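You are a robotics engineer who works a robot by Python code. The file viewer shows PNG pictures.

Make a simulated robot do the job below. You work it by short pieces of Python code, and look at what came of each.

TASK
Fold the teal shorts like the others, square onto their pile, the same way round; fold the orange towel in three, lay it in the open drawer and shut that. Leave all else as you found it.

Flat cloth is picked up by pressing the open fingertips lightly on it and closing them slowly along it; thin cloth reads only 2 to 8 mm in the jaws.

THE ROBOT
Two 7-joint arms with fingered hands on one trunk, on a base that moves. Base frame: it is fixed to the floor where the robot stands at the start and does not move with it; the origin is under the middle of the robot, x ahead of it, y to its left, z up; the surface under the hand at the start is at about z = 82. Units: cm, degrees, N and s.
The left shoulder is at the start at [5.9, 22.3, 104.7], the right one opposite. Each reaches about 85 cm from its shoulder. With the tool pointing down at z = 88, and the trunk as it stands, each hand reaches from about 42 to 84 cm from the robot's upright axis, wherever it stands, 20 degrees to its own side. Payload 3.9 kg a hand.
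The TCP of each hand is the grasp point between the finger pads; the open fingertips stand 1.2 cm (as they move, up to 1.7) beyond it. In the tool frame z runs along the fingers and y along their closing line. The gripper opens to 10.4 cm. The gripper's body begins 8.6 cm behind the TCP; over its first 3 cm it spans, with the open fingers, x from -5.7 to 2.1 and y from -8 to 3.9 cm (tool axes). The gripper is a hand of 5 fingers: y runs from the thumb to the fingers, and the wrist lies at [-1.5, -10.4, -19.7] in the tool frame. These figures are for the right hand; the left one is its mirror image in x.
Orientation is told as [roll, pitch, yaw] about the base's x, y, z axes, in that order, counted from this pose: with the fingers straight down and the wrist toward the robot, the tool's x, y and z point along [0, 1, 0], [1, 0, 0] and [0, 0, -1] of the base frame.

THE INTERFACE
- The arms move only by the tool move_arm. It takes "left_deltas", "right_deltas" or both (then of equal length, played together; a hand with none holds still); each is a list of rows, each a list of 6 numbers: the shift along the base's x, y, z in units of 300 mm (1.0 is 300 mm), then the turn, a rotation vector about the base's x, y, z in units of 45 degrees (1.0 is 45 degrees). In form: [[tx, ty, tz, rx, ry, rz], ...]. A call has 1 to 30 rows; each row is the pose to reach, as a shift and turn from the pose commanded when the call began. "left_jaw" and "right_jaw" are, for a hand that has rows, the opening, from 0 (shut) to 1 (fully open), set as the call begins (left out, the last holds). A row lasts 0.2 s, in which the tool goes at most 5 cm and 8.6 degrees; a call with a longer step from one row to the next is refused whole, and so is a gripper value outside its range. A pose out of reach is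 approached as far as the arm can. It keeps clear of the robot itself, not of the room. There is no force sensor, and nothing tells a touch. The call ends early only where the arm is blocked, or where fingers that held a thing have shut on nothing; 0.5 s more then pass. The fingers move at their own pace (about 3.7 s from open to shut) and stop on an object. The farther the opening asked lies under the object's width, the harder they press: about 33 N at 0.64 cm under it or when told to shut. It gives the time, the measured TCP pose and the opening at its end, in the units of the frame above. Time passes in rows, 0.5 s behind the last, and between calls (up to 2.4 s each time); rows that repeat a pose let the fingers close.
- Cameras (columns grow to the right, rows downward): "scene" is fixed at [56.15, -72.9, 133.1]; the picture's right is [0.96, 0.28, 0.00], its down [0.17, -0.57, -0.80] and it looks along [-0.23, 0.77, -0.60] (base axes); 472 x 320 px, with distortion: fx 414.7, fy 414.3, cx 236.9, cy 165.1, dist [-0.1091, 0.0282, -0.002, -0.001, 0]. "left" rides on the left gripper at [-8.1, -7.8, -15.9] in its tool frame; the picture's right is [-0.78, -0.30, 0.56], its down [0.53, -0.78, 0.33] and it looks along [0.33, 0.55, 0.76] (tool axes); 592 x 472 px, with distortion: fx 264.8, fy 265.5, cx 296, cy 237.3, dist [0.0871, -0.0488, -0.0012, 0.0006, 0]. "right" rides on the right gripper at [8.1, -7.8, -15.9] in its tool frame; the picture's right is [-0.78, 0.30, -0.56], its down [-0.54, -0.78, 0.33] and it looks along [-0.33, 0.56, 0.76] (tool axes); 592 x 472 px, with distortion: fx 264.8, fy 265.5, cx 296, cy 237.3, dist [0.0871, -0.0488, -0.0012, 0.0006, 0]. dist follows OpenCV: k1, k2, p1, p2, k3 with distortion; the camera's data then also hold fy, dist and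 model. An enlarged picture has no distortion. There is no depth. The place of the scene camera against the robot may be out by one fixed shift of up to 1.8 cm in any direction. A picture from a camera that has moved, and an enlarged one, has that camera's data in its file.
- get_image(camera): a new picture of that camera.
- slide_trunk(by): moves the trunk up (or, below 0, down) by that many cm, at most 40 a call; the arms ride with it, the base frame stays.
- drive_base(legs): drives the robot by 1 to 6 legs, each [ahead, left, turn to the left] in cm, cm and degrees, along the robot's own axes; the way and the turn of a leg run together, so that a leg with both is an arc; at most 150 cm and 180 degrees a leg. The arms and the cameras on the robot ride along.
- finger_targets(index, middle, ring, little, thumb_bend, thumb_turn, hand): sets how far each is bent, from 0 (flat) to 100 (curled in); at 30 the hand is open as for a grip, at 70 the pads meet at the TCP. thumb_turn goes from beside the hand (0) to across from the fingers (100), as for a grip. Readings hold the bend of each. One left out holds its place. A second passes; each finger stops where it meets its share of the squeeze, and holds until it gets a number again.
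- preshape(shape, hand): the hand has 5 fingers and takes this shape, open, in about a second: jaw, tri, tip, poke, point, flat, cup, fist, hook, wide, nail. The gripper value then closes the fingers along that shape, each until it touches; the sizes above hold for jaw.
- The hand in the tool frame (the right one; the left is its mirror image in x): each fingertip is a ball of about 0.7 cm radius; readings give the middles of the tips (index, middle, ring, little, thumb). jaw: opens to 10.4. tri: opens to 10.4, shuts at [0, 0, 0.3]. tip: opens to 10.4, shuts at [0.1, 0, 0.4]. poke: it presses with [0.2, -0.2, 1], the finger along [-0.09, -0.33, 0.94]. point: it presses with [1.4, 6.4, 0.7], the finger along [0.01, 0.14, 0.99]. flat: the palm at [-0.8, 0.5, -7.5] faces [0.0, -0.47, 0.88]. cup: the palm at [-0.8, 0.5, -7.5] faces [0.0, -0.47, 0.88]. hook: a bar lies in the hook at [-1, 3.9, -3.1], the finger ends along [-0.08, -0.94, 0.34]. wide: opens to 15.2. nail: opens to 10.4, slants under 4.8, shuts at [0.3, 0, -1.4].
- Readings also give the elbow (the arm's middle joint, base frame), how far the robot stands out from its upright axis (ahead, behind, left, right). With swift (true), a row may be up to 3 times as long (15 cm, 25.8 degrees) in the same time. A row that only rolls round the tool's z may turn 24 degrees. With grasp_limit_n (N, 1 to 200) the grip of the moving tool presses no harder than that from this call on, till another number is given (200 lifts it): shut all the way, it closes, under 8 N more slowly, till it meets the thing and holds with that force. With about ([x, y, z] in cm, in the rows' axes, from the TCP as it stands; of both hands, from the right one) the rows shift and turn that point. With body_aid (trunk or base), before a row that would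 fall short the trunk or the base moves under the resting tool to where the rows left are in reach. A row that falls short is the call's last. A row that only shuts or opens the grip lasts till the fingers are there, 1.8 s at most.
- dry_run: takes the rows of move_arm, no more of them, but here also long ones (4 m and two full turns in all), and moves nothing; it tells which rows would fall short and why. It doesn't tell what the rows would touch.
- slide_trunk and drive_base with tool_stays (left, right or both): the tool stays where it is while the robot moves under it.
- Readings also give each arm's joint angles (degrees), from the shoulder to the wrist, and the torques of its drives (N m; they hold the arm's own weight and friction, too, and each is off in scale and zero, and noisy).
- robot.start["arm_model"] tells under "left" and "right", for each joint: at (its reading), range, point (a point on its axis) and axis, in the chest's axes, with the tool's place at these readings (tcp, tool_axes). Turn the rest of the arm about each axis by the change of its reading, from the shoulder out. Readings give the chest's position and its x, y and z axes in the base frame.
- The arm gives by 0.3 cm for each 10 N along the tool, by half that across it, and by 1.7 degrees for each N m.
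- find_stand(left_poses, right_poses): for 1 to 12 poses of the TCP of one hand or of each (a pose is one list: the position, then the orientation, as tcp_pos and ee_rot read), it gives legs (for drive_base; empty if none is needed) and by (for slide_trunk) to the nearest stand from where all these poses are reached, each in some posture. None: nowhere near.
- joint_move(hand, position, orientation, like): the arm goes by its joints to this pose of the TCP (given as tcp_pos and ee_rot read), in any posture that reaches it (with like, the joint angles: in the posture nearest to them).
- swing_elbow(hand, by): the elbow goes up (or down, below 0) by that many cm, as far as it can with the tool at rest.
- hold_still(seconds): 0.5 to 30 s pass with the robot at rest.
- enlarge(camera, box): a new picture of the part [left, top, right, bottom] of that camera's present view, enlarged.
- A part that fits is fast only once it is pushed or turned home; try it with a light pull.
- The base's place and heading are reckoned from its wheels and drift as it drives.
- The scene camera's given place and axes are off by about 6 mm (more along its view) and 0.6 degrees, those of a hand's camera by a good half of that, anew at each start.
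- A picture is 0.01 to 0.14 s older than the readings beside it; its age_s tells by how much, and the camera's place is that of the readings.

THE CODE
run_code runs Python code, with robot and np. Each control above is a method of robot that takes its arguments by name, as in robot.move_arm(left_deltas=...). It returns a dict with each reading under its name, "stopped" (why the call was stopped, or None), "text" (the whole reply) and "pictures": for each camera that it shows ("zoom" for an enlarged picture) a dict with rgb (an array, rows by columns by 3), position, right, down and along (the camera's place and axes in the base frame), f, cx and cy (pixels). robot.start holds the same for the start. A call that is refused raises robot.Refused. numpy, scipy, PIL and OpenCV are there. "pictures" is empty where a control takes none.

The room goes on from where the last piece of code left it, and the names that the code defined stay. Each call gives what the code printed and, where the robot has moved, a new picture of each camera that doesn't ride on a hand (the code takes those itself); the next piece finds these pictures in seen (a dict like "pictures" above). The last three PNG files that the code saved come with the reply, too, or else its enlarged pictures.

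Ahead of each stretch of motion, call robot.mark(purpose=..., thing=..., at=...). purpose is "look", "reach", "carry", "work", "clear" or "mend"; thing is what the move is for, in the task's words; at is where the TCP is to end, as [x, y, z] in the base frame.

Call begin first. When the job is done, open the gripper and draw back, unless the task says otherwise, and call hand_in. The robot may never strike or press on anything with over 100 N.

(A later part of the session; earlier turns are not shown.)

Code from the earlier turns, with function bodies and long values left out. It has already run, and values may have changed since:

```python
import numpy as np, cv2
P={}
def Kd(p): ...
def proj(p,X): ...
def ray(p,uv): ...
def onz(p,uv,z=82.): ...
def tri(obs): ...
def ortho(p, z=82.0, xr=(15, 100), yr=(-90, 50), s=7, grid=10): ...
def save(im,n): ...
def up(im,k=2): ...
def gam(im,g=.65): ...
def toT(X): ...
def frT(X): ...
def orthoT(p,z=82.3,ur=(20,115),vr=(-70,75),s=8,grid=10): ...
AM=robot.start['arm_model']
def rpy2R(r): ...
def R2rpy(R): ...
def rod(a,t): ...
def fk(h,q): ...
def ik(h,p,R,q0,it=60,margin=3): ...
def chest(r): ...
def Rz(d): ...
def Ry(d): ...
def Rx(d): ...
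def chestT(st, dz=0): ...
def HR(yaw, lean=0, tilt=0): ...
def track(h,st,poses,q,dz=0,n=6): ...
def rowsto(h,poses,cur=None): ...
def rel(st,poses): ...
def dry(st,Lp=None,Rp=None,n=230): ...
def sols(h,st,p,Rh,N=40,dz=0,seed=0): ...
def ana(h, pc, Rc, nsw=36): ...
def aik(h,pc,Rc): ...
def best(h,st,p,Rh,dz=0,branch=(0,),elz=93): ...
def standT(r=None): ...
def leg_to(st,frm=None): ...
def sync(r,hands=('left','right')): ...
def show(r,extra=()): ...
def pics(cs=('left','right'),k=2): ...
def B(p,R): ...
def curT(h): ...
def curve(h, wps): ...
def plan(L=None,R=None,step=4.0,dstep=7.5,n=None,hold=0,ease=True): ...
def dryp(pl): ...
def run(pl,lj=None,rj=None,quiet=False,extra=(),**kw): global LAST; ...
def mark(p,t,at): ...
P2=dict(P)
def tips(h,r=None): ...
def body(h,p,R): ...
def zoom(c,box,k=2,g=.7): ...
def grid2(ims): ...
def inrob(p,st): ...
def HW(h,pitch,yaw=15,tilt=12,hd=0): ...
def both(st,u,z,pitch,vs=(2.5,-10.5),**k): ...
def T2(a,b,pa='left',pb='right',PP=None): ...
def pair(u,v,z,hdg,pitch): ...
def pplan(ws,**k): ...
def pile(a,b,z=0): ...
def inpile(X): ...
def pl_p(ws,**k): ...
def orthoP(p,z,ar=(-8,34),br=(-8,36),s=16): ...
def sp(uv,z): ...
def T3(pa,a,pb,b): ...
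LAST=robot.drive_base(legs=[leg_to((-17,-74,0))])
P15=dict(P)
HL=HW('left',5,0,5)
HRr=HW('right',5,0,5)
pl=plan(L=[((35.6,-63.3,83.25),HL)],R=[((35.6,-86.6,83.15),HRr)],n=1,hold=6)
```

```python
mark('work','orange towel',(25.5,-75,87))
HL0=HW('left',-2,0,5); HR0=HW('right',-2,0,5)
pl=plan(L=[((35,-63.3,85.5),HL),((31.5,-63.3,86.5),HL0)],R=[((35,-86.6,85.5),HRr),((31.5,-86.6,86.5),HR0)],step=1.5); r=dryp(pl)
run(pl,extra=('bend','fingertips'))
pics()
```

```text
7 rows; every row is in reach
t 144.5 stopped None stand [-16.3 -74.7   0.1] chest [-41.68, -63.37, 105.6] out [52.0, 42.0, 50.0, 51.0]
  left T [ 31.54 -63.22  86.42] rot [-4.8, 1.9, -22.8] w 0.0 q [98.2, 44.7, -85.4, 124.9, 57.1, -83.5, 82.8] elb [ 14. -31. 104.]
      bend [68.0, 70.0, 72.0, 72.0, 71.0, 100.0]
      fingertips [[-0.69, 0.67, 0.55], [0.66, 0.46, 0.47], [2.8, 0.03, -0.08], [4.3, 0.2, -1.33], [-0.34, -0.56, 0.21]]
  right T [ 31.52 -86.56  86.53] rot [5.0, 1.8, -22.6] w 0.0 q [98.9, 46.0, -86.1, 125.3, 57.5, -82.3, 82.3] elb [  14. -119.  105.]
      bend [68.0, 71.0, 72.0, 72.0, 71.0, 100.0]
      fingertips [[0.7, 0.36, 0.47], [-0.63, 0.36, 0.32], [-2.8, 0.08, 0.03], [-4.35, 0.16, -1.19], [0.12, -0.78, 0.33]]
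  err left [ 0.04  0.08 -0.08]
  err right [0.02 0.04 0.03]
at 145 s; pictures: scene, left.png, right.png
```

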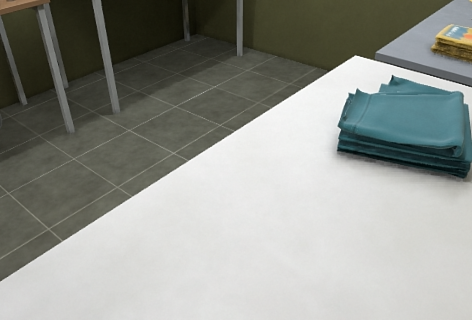

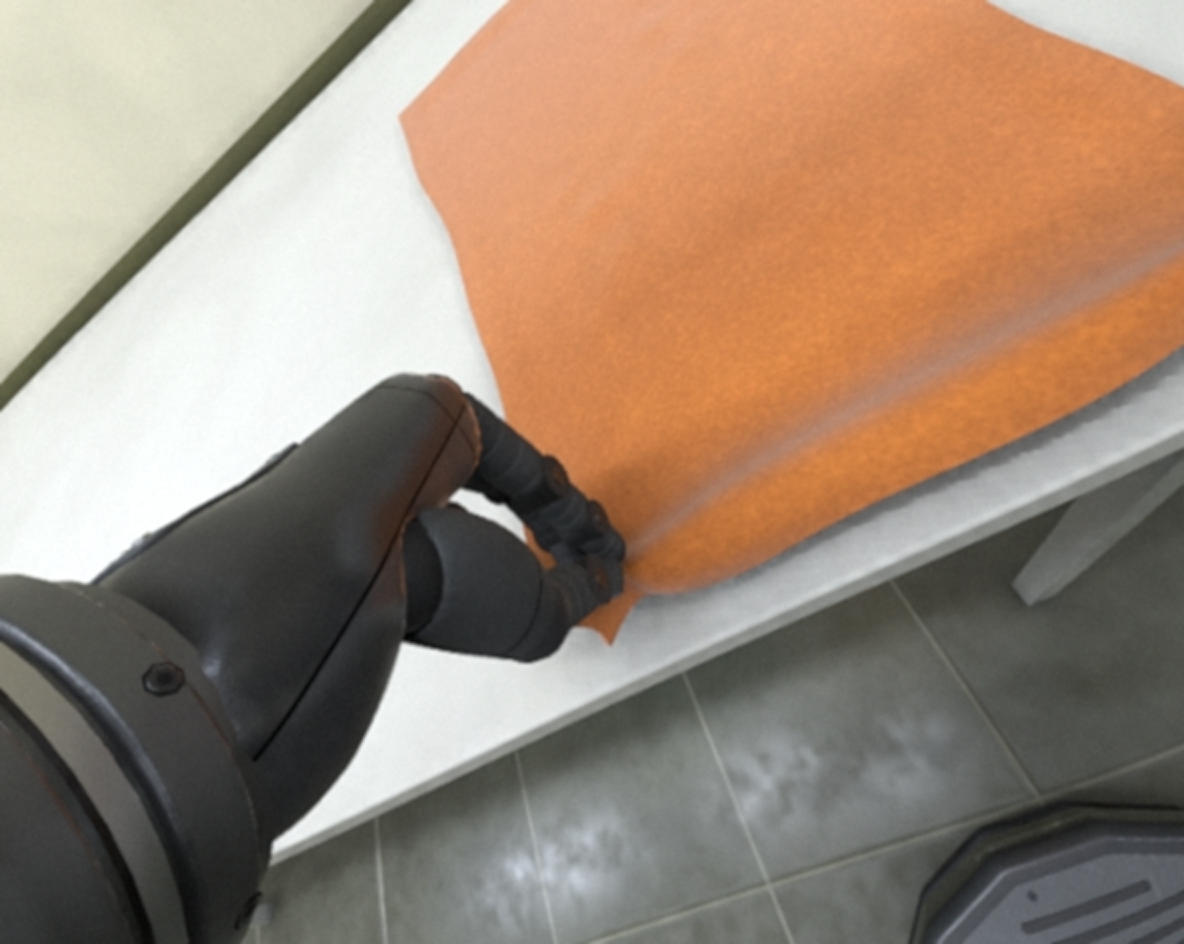

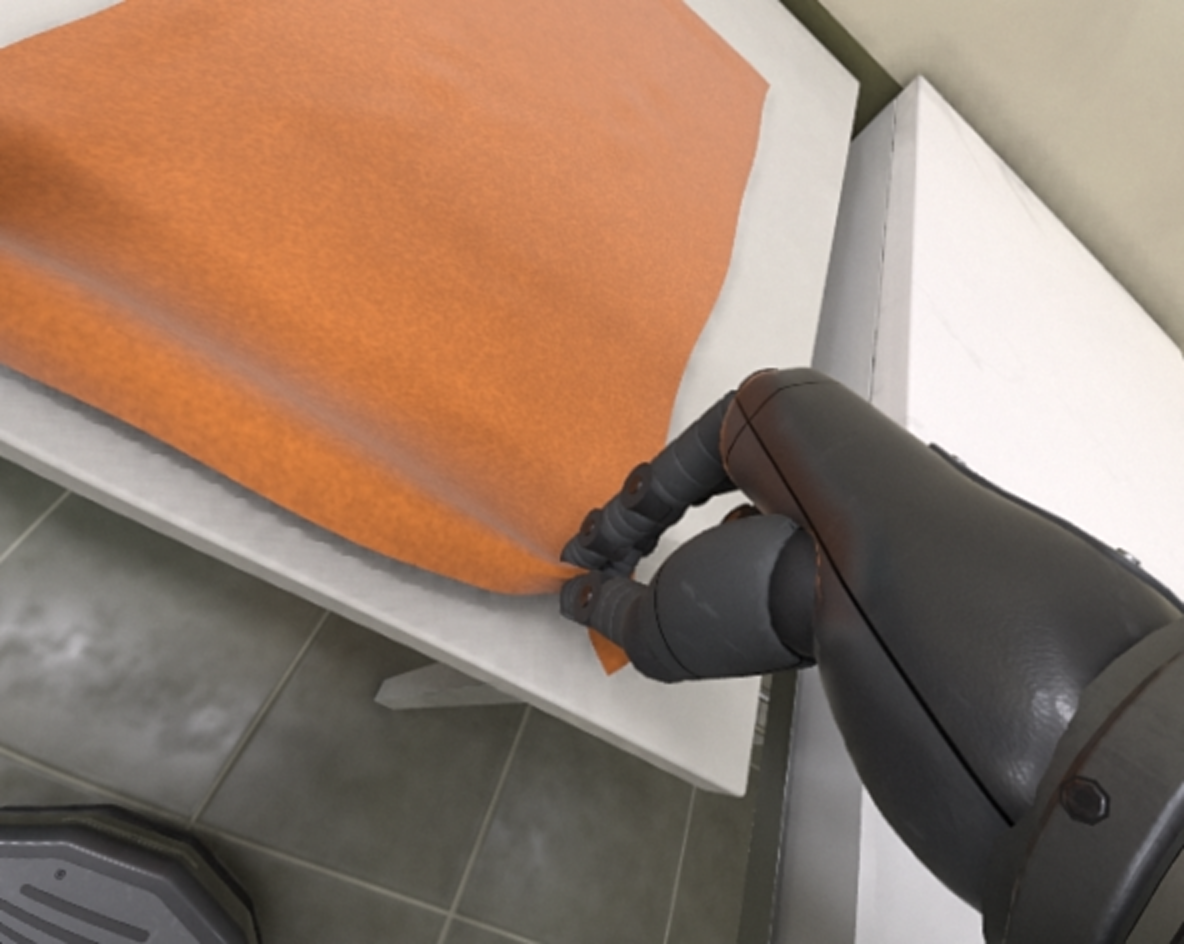

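```python
def Z(c,pts,z=82.4): return toT(onz(P[c],np.array(pts,float)/2-.25,z)).round(1)[:,:2].tolist()
print('far now',Z('left',[(400,118)]),Z('right',[(769,84)]))
pl=plan(L=[((25.5,-63.3,86.5),HL0)],R=[((25.5,-86.6,86.5),HR0)],step=1.6); r=dryp(pl)
if 'every row' in r['text']:
    run(pl,quiet=True)
    mark('work','orange towel',(41,-75,99))
    pl=plan(L=[((31,-63.3,93.5),HL0),((41,-63.3,99),HL0)],R=[((31,-86.6,93.5),HR0),((41,-86.6,99),HR0)],step=2.2); r=dryp(pl)
    run(pl)
pics()
```

```text
far now [[83.0, -58.6]] [[86.7, -89.0]]
6 rows; every row is in reach
12 rows; every row is in reach
t 149.1 stopped None stand [-16.3 -74.7   0.1] chest [-41.56, -63.41, 105.51] out [62.0, 42.0, 47.0, 48.0]
  left T [ 41.05 -63.23  99.  ] rot [-4.8, 2.0, -22.8] w 0.0 q [109.8, 35.9, -77.9, 98.4, 71.5, -86.5, 63.3] elb [ 17. -35. 110.]
  right T [ 40.96 -86.54  98.96] rot [5.0, 2.0, -22.6] w 0.0 q [111.2, 37.0, -79.9, 98.8, 72.8, -84.8, 63.1] elb [  16. -115.  111.]
  err left [0.05 0.07 0.  ]
  err right [-0.04  0.06 -0.04]
at 150 s; pictures: scene, left.png, right.png
```

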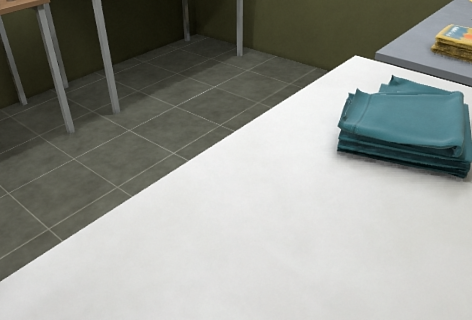

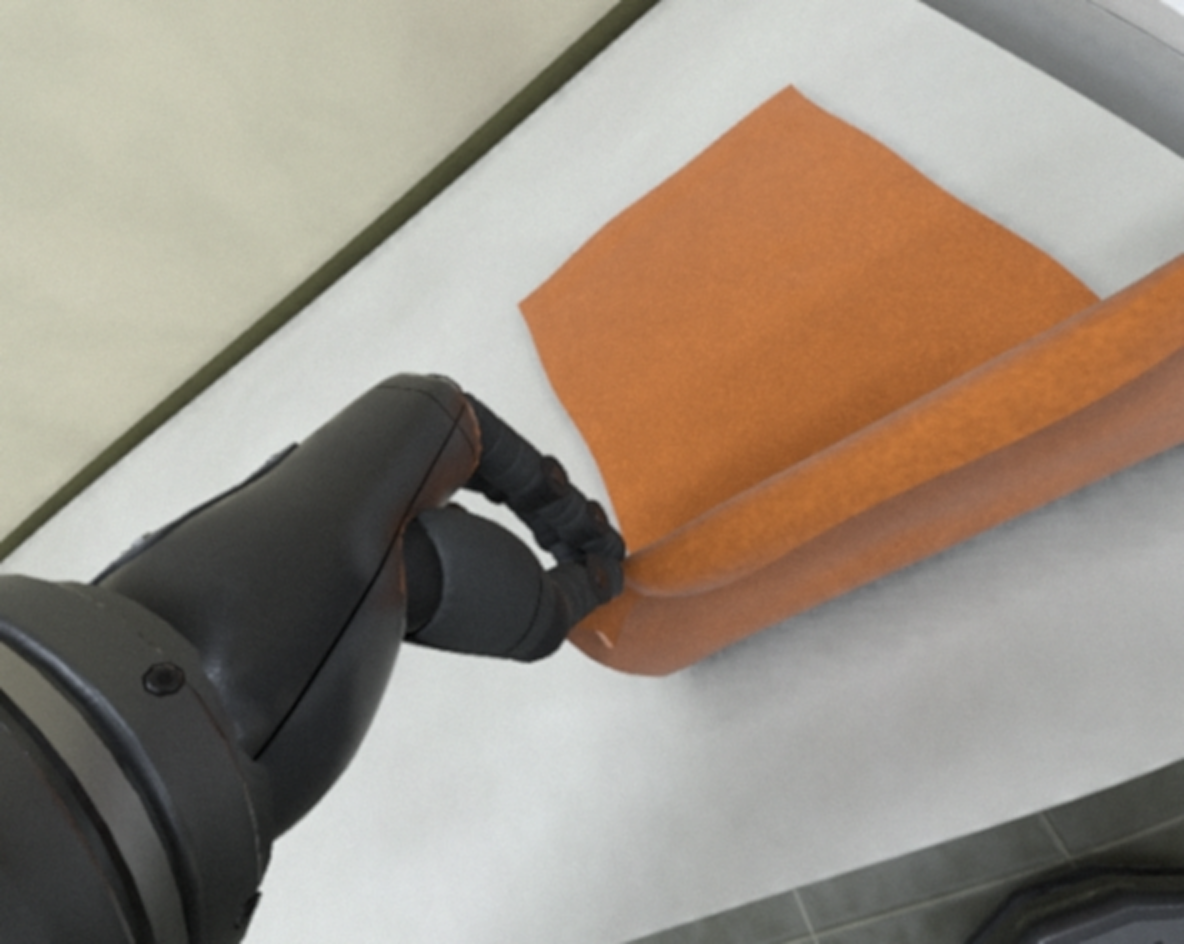

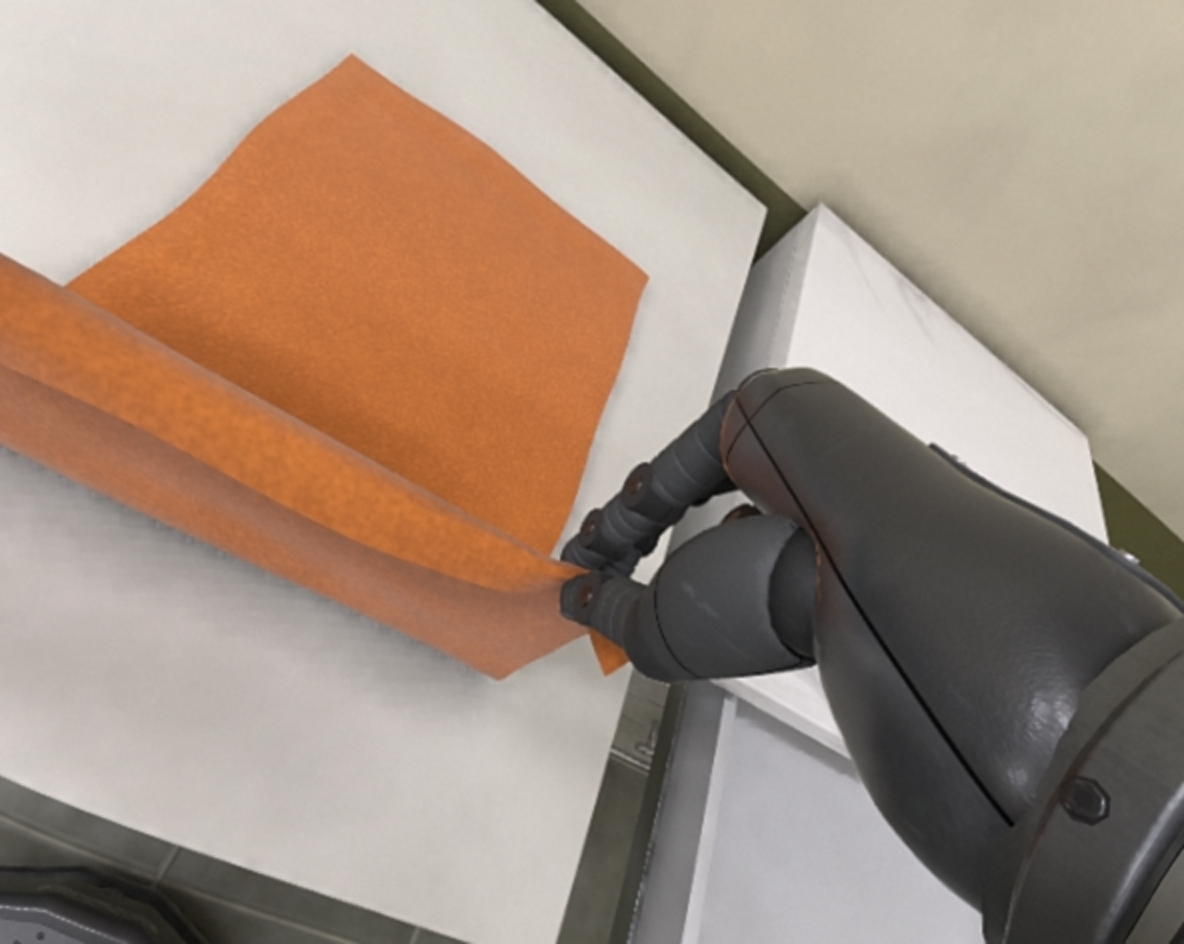

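```python
P16=dict(P)
print('far L,R (left cam)',Z('left',[(518,305),(792,85)]),'(right cam)',Z('right',[(352,54),(649,277)]))
print('start (left cam)',toT(onz(P15['left'],np.array([(512,275),(701,102),(704,686)])/2-.25,82.4)).round(1)[:,:2].tolist(),'(right cam)',toT(onz(P15['right'],np.array([(449,69),(651,248),(465,672)])/2-.25,82.4)).round(1)[:,:2].tolist())
print('foot',Z('left',[(660,675)],83.5),Z('right',[(500,680)],83.5))
save(np.hstack([gam(orthoT(P[c],82.4,(25,95),(-100,-50),12,5),.9) for c in('left','right')]),'z2.png')
```

```text
far L,R (left cam) [[77.6, -58.3], [78.1, -87.8]] (right cam) [[78.3, -58.5], [79.2, -88.9]]
start (left cam) [[90.5, -59.1], [90.4, -88.7], [33.5, -60.0]] (right cam) [[91.5, -59.4], [91.9, -89.7], [33.5, -90.4]]
foot [[40.1, -58.6]] [[39.2, -89.9]]
at 150 s; pictures: z2.png
```

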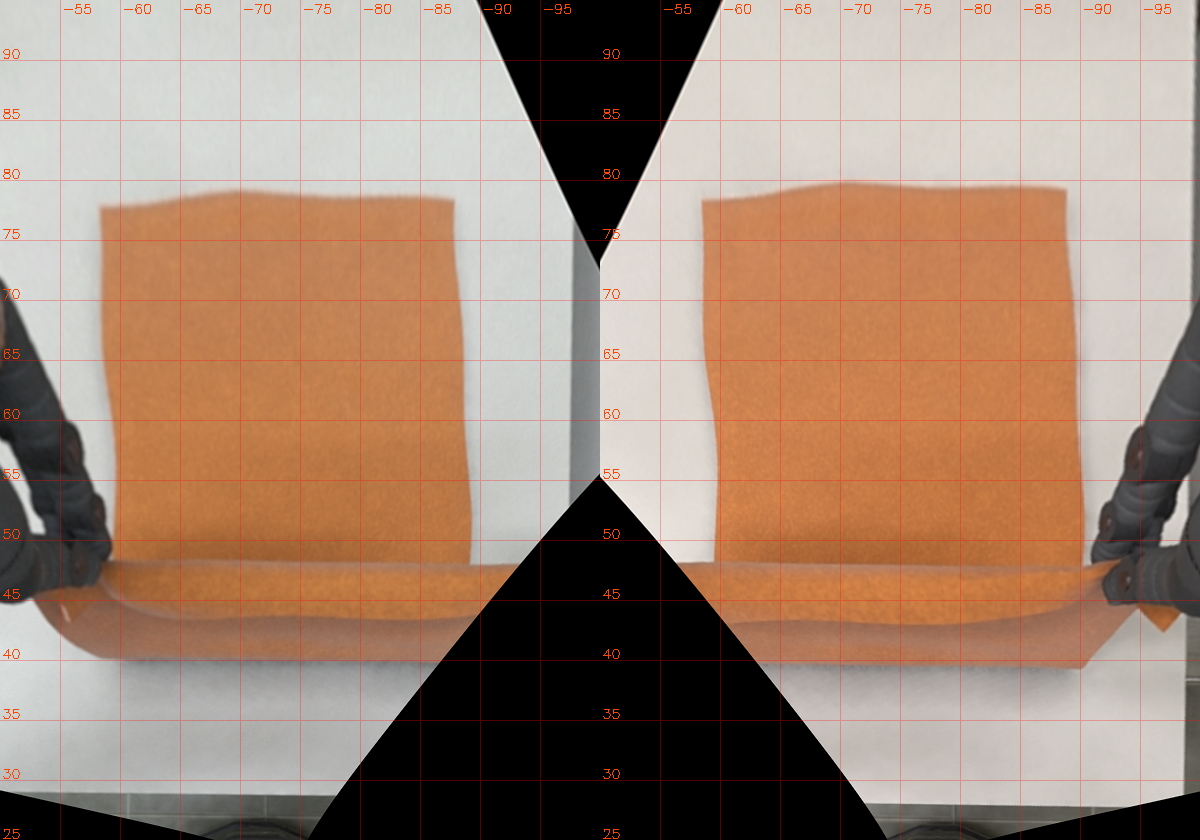

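```python
hd=1.6
HLe=HW('left',-12,0,5,hd=hd); HRe=HW('right',-12,0,5,hd=hd)
mark('work','orange towel',(54.2,-74.3,84.6))
pl=plan(L=[((48,-62.9,92),HW('left',-7,0,5,hd=1)),((53.6,-62.7,84.7),HLe)],R=[((48.3,-86.2,92),HW('right',-7,0,5,hd=1)),((54.3,-86.0,84.7),HRe)],step=2); r=dryp(pl)
run(pl)
pics()
save(np.hstack([gam(orthoT(P[c],83,(30,85),(-100,-50),12,5),.9) for c in('left','right')]),'z2.png')
```

```text
12 rows; every row is in reach
t 153.2 stopped None stand [-16.3 -74.7   0.1] chest [-41.51, -63.41, 105.61] out [76.0, 42.0, 38.0, 37.0]
  left T [ 53.72 -62.62  84.58] rot [-5.1, 11.8, -21.3] w 0.0 q [96.9, 18.9, -81.3, 55.1, 71.1, -72.1, 40.7] elb [ 21. -44. 104.]
  right T [ 54.32 -85.93  84.72] rot [5.0, 12.0, -21.1] w 0.0 q [97.5, 16.5, -81.7, 50.6, 73.4, -71.0, 35.3] elb [  22. -104.  104.]
  err left [ 0.12  0.08 -0.12]
  err right [0.02 0.07 0.02]
at 155 s; pictures: scene, left.png, right.png, z2.png
```

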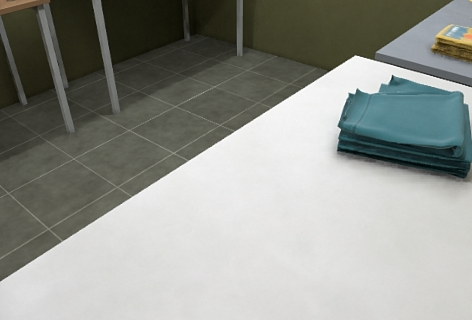

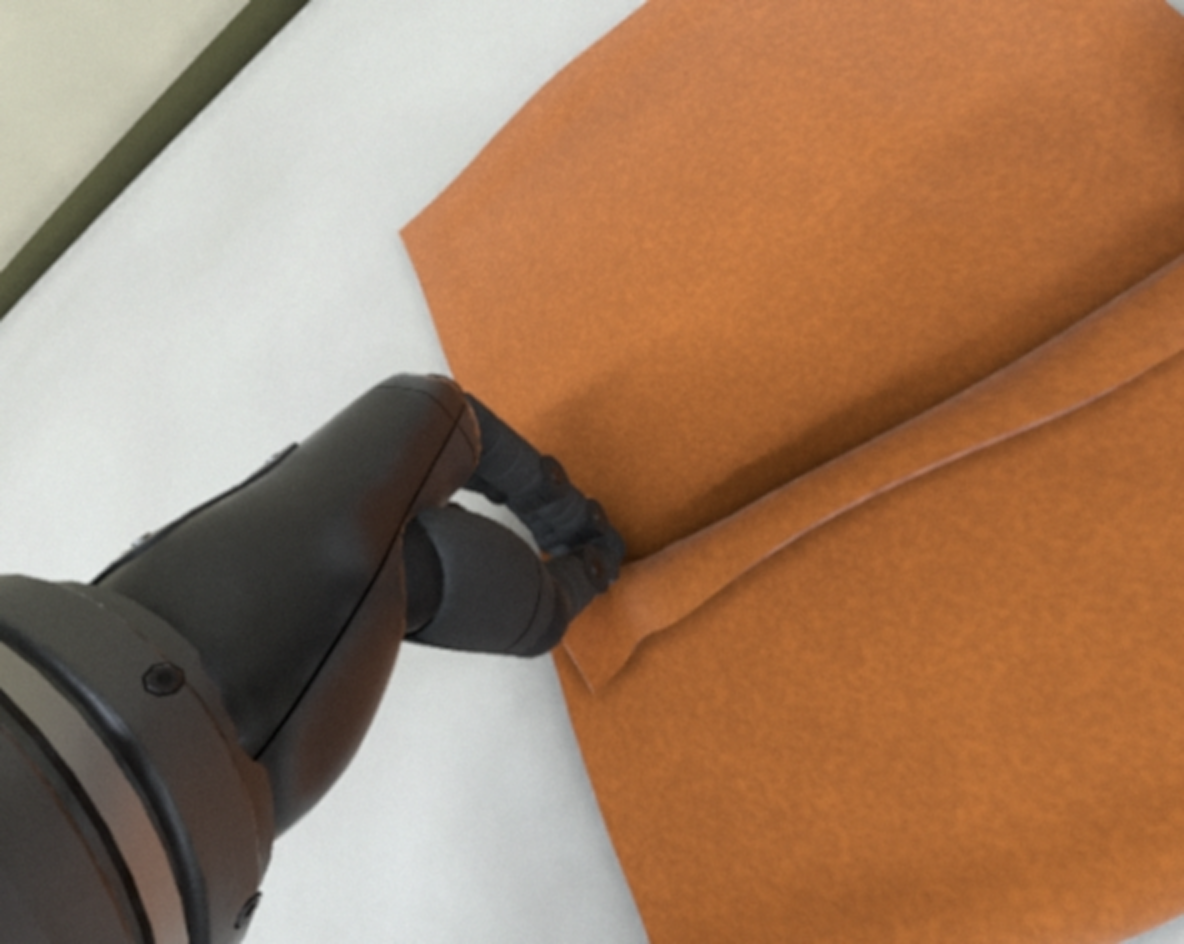

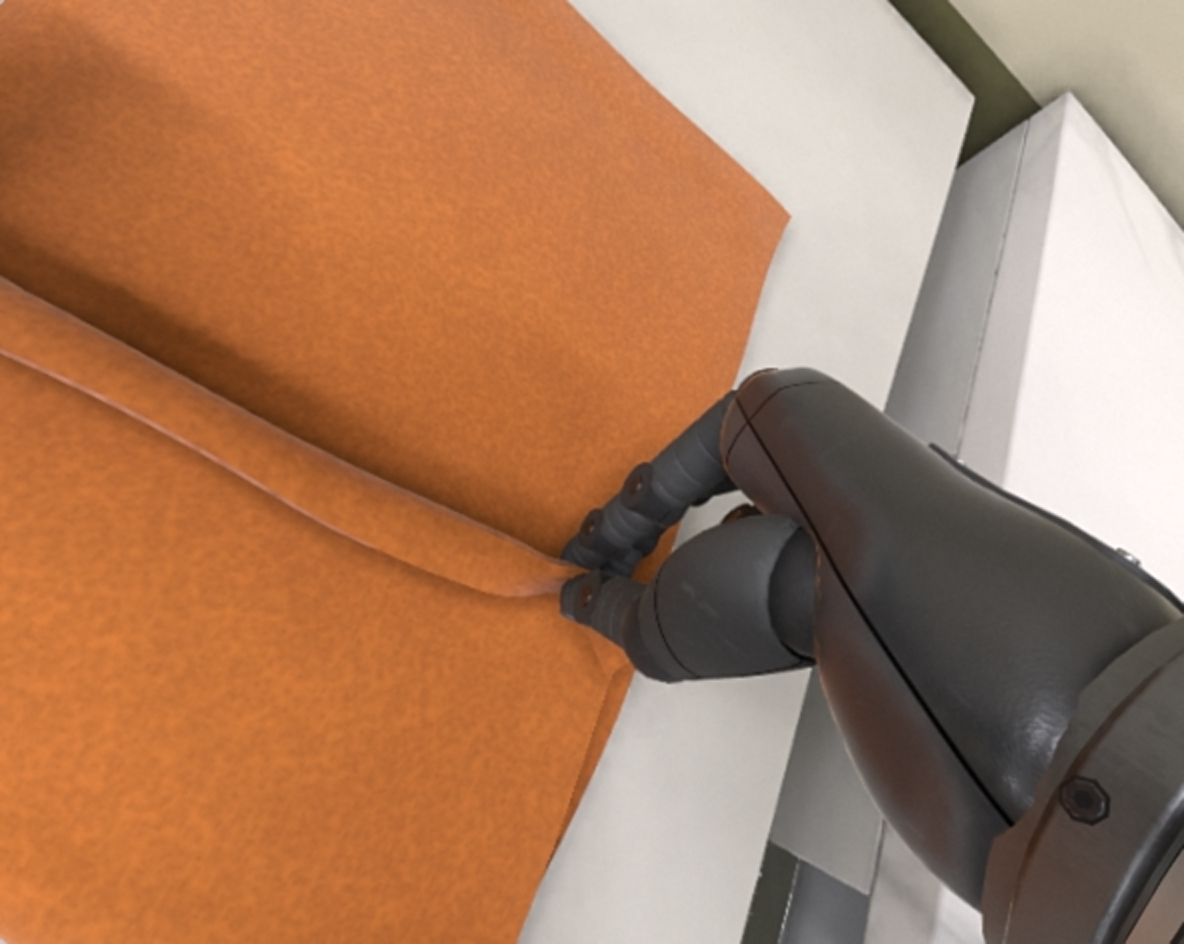

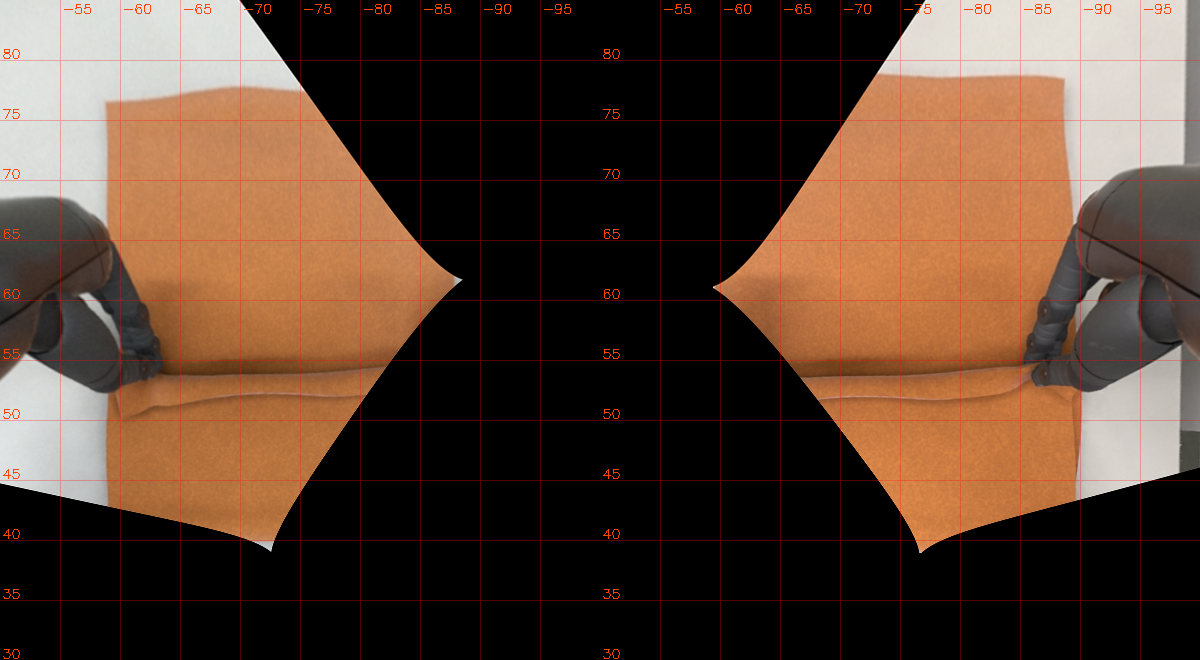

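```python
mark('clear','orange towel',(60,-74.3,90))
HLs=HW('left',8,0,5,hd=hd); HRs=HW('right',8,0,5,hd=hd)
pl=plan(L=[((51.8,-62.7,84.9),HW('left',2,0,5,hd=hd))],R=[((52.6,-86.0,84.9),HW('right',2,0,5,hd=hd))],n=5,hold=1,ease=False); run(pl,lj=.34,rj=.34,quiet=True)
pl=plan(L=[((52.2,-62.7,84.5),HLs),((58.5,-62.5,84.5),HLs),((60,-62.3,87),HLs),((53,-62,96),HLs)],R=[((53,-86,84.5),HRs),((59.2,-85.8,84.5),HRs),((60.5,-85.8,87),HRs),((53.5,-85.5,96),HRs)],step=1.8); r=dryp(pl)
if 'every row' in r['text']: run(pl)
pics()
save(np.hstack([gam(orthoT(P[c],82.7,(30,85),(-100,-50),12,5),.9) for c in('left','right')]),'z2.png')
```

```text
15 rows; every row is in reach
t 160.3 stopped None stand [-16.3 -74.7   0.1] chest [-41.57, -63.4, 105.63] out [75.0, 42.0, 44.0, 43.0]
  left T [ 53.14 -61.97  95.87] rot [-5.0, -7.8, -21.1] w 3.59 q [105.6, 29.8, -83.1, 79.0, 60.2, -69.1, 55.9] elb [ 19. -38. 108.]
  right T [ 53.47 -85.49  95.98] rot [4.9, -7.9, -21.2] w 3.72 q [106.0, 27.7, -83.7, 76.7, 62.0, -67.1, 53.1] elb [  19. -110.  109.]
  err left [ 0.14  0.03 -0.13]
  err right [-0.03  0.01 -0.02]
at 160 s; pictures: scene, left.png, right.png, z2.png
```

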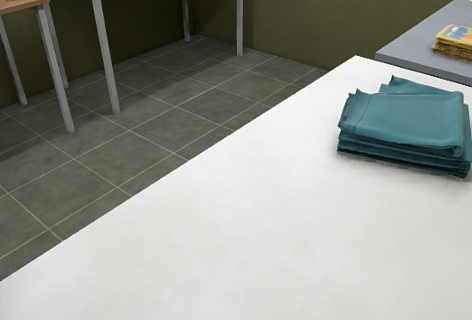

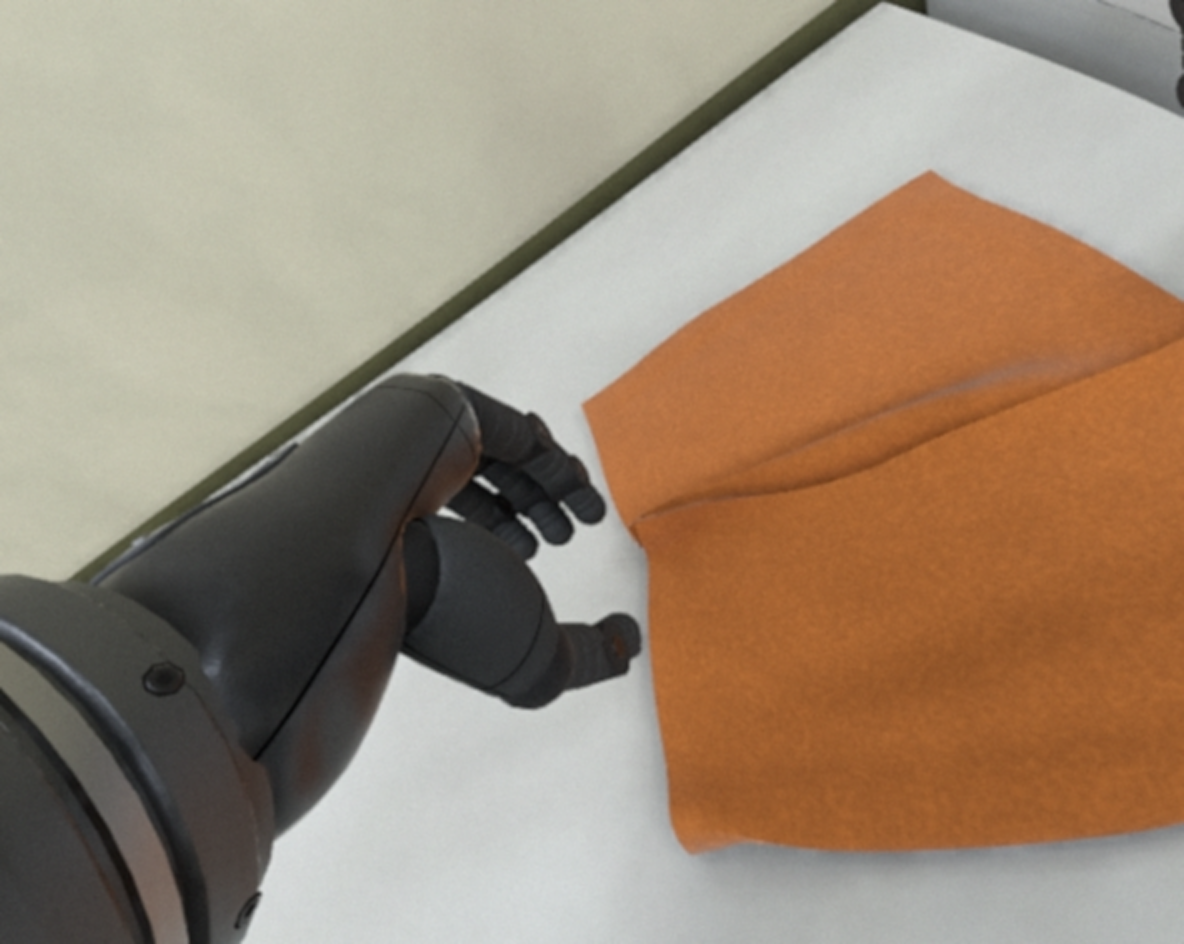

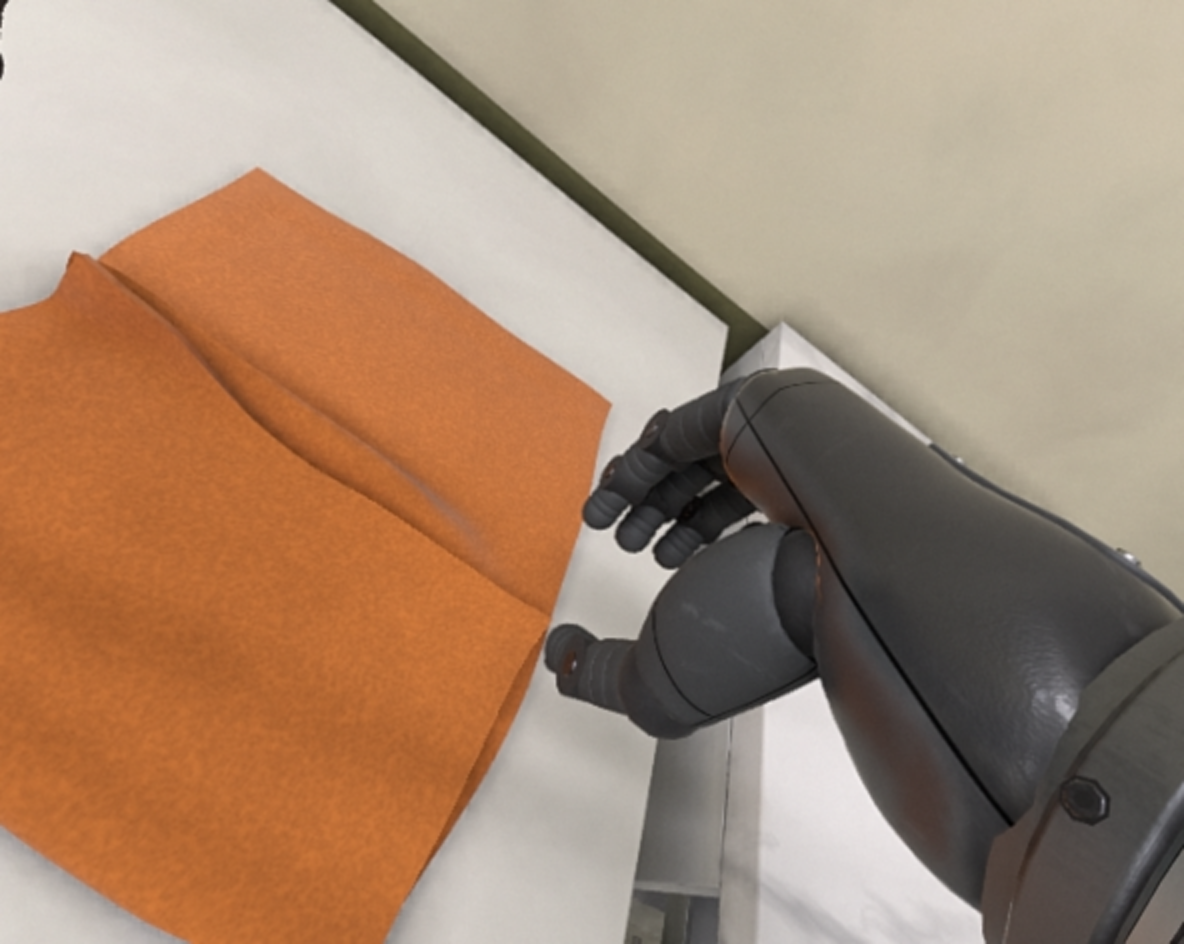

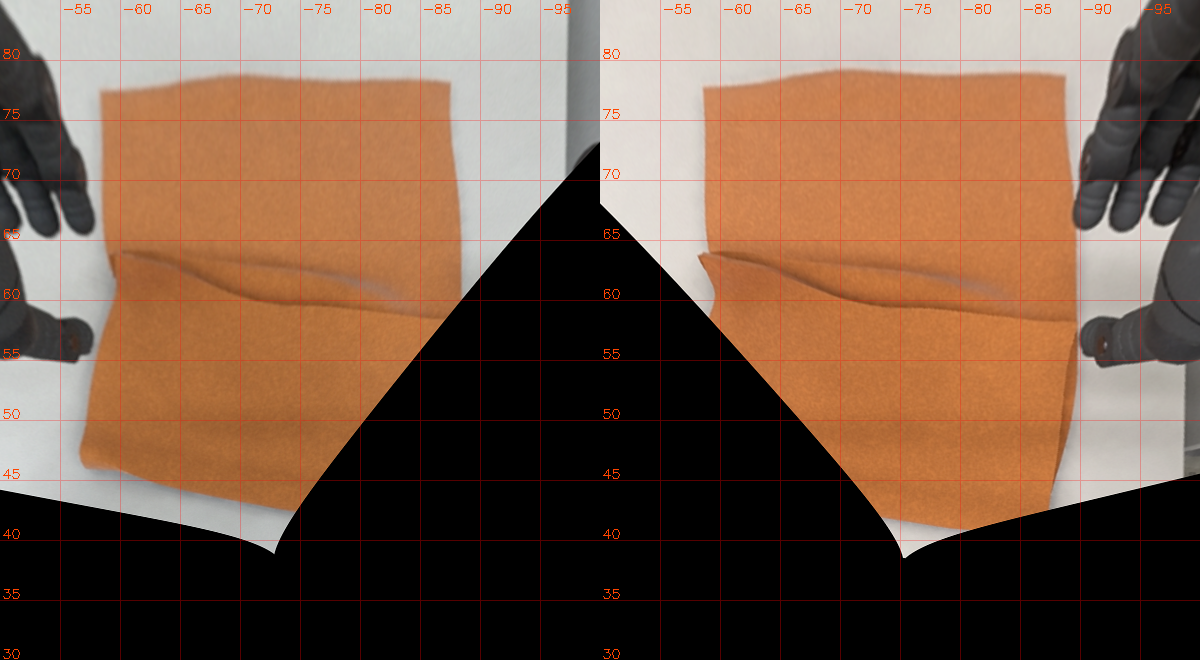

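```python
mark('mend','orange towel',(47,-63.3,83.7))
HLp=HW('left',1,0,5,hd=-6); HLp2=HW('left',1,0,5,hd=4)
pl=plan(L=[((53.5,-63,83.75),HLp)],step=2.5); run(pl)
pl=plan(L=[((47.3,-63.3,83.75),HLp2)],step=1.0); run(pl)
pics()
save(np.hstack([gam(orthoT(P[c],82.7,(30,85),(-100,-50),12,5),.9) for c in('left','right')]),'z2.png')
```

```text
t 162.2 stopped None stand [-16.3 -74.7   0.1] chest [-41.55, -63.41, 105.48] out [76.0, 42.0, 43.0, 43.0]
  left T [ 53.61 -62.89  83.82] rot [-4.8, -1.0, -28.6] w 3.59 q [95.6, 27.3, -85.5, 71.5, 63.2, -59.4, 45.8] elb [ 20. -39. 103.]
  right T [ 53.44 -85.5   96.04] rot [4.9, -7.9, -21.2] w 3.72 q [106.3, 27.7, -83.6, 76.8, 62.1, -67.3, 53.0] elb [  19. -110.  108.]
  err left [0.11 0.11 0.07]
t 164.6 stopped None stand [-16.3 -74.7   0.1] chest [-41.63, -63.37, 105.7] out [75.0, 42.0, 45.0, 43.0]
  left T [ 47.42 -63.25  83.79] rot [-4.9, -1.3, -18.6] w 3.56 q [95.4, 32.7, -87.2, 90.8, 53.0, -69.9, 69.7] elb [ 18. -36. 103.]
  right T [ 53.46 -85.49  96.  ] rot [4.9, -7.9, -21.2] w 3.72 q [105.9, 27.6, -83.7, 76.6, 62.0, -67.0, 53.0] elb [  19. -110.  109.]
  err left [0.12 0.05 0.04]
at 165 s; pictures: scene, left.png, right.png, z2.png
```

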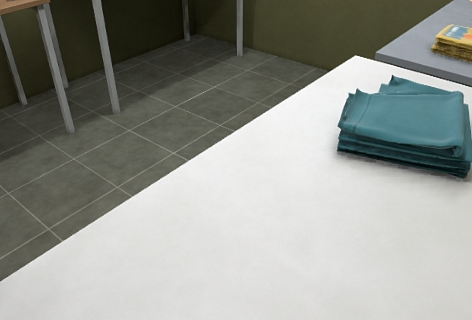

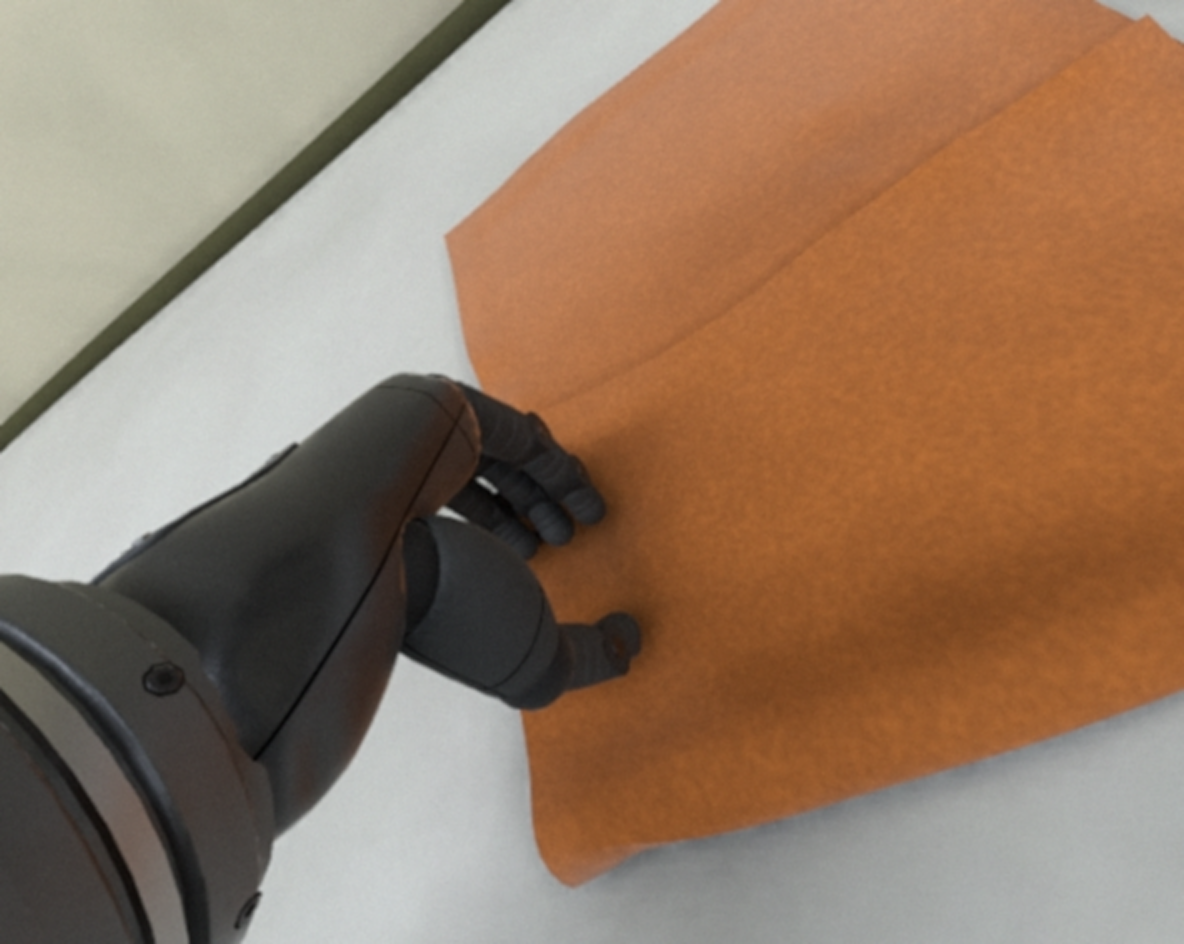

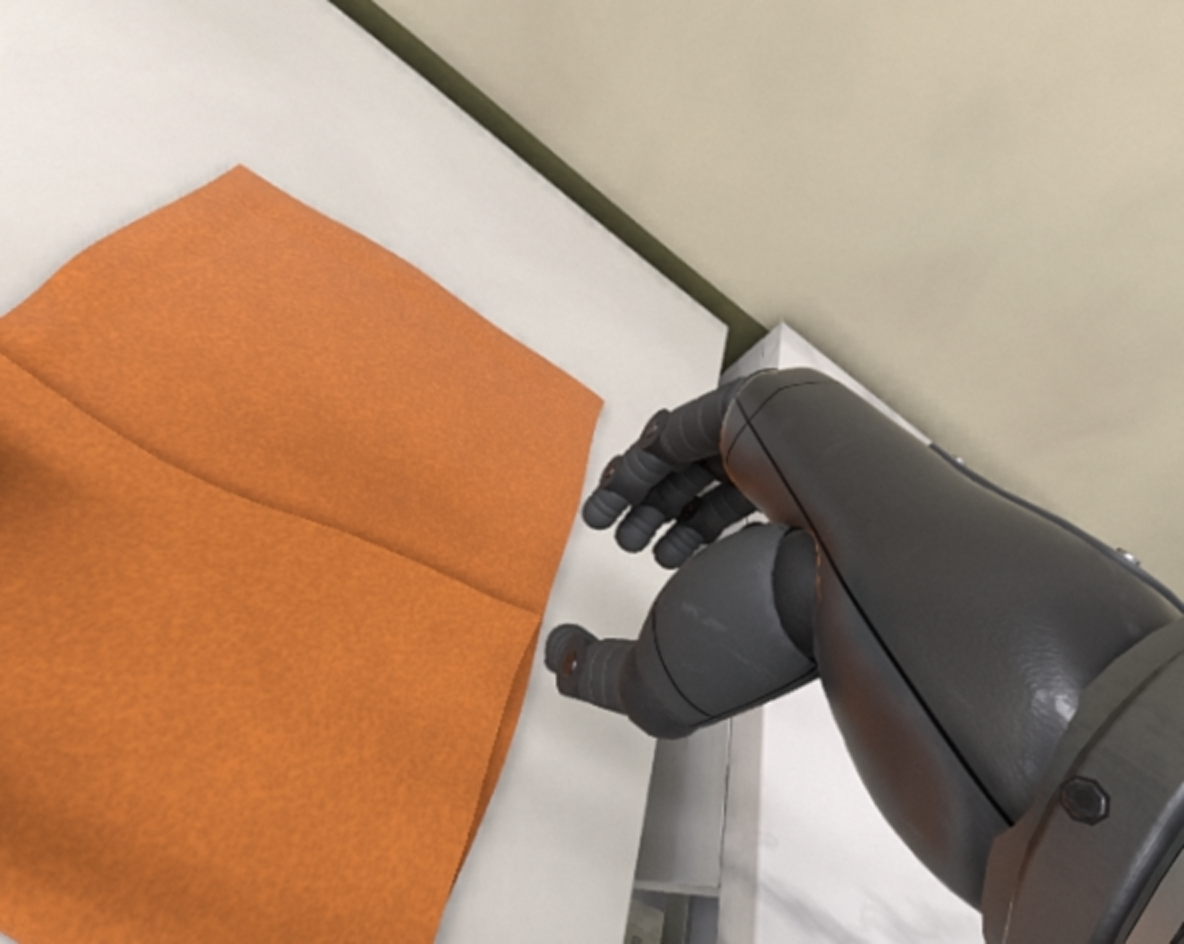

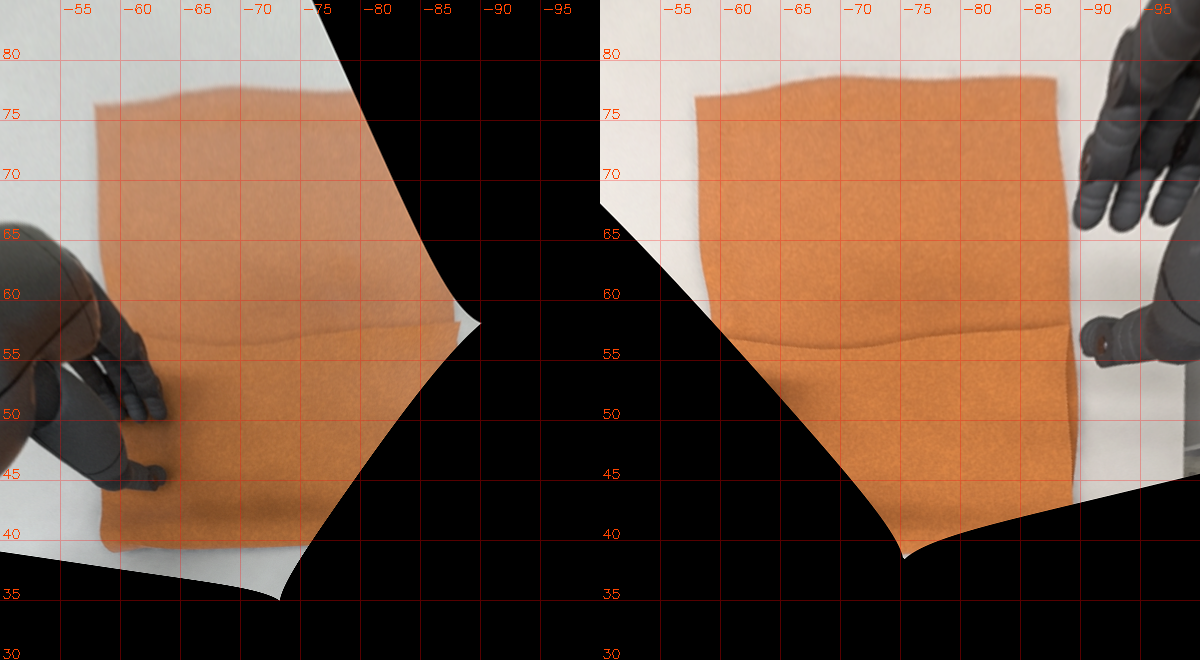

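```python
mark('reach','orange towel',(76,-73,83.3))
hd=2.5
HLg=HW('left',-3,0,5,hd=hd); HRg=HW('right',-3,0,5,hd=hd)
pl=plan(L=[((47.6,-63.2,87),HLp2),((55,-61.6,90),HLg)],R=[((54.5,-85.3,94),HRs),((56.6,-84.8,90),HRg)],step=3); r=dryp(pl)
run(pl,quiet=True)
LAST=robot.drive_base(legs=[[19.3,0,0]]); sync(LAST); show(LAST)
pics()
save(np.hstack([gam(orthoT(P[c],82.5,(50,90),(-100,-50),14,5),.9) for c in('left','right')]),'z2.png')
```

```text
6 rows; every row is in reach
t 168.7 stopped None stand [  2.8 -74.5  -0.3] chest [-23.89, -70.82, 105.57] out [79.0, 42.0, 40.0, 37.0]
  left T [ 74.18 -61.61  89.95] rot [-5.2, 3.0, -20.5] w 3.69 q [101.5, 23.2, -82.7, 62.4, 67.8, -69.4, 45.7] elb [ 40. -41. 106.]
  right T [ 75.67 -84.78  90.  ] rot [4.9, 3.1, -20.1] w 3.72 q [101.7, 16.8, -82.4, 53.3, 70.6, -67.1, 37.7] elb [  41. -104.  106.]
at 169 s; pictures: scene, left.png, right.png, z2.png
```

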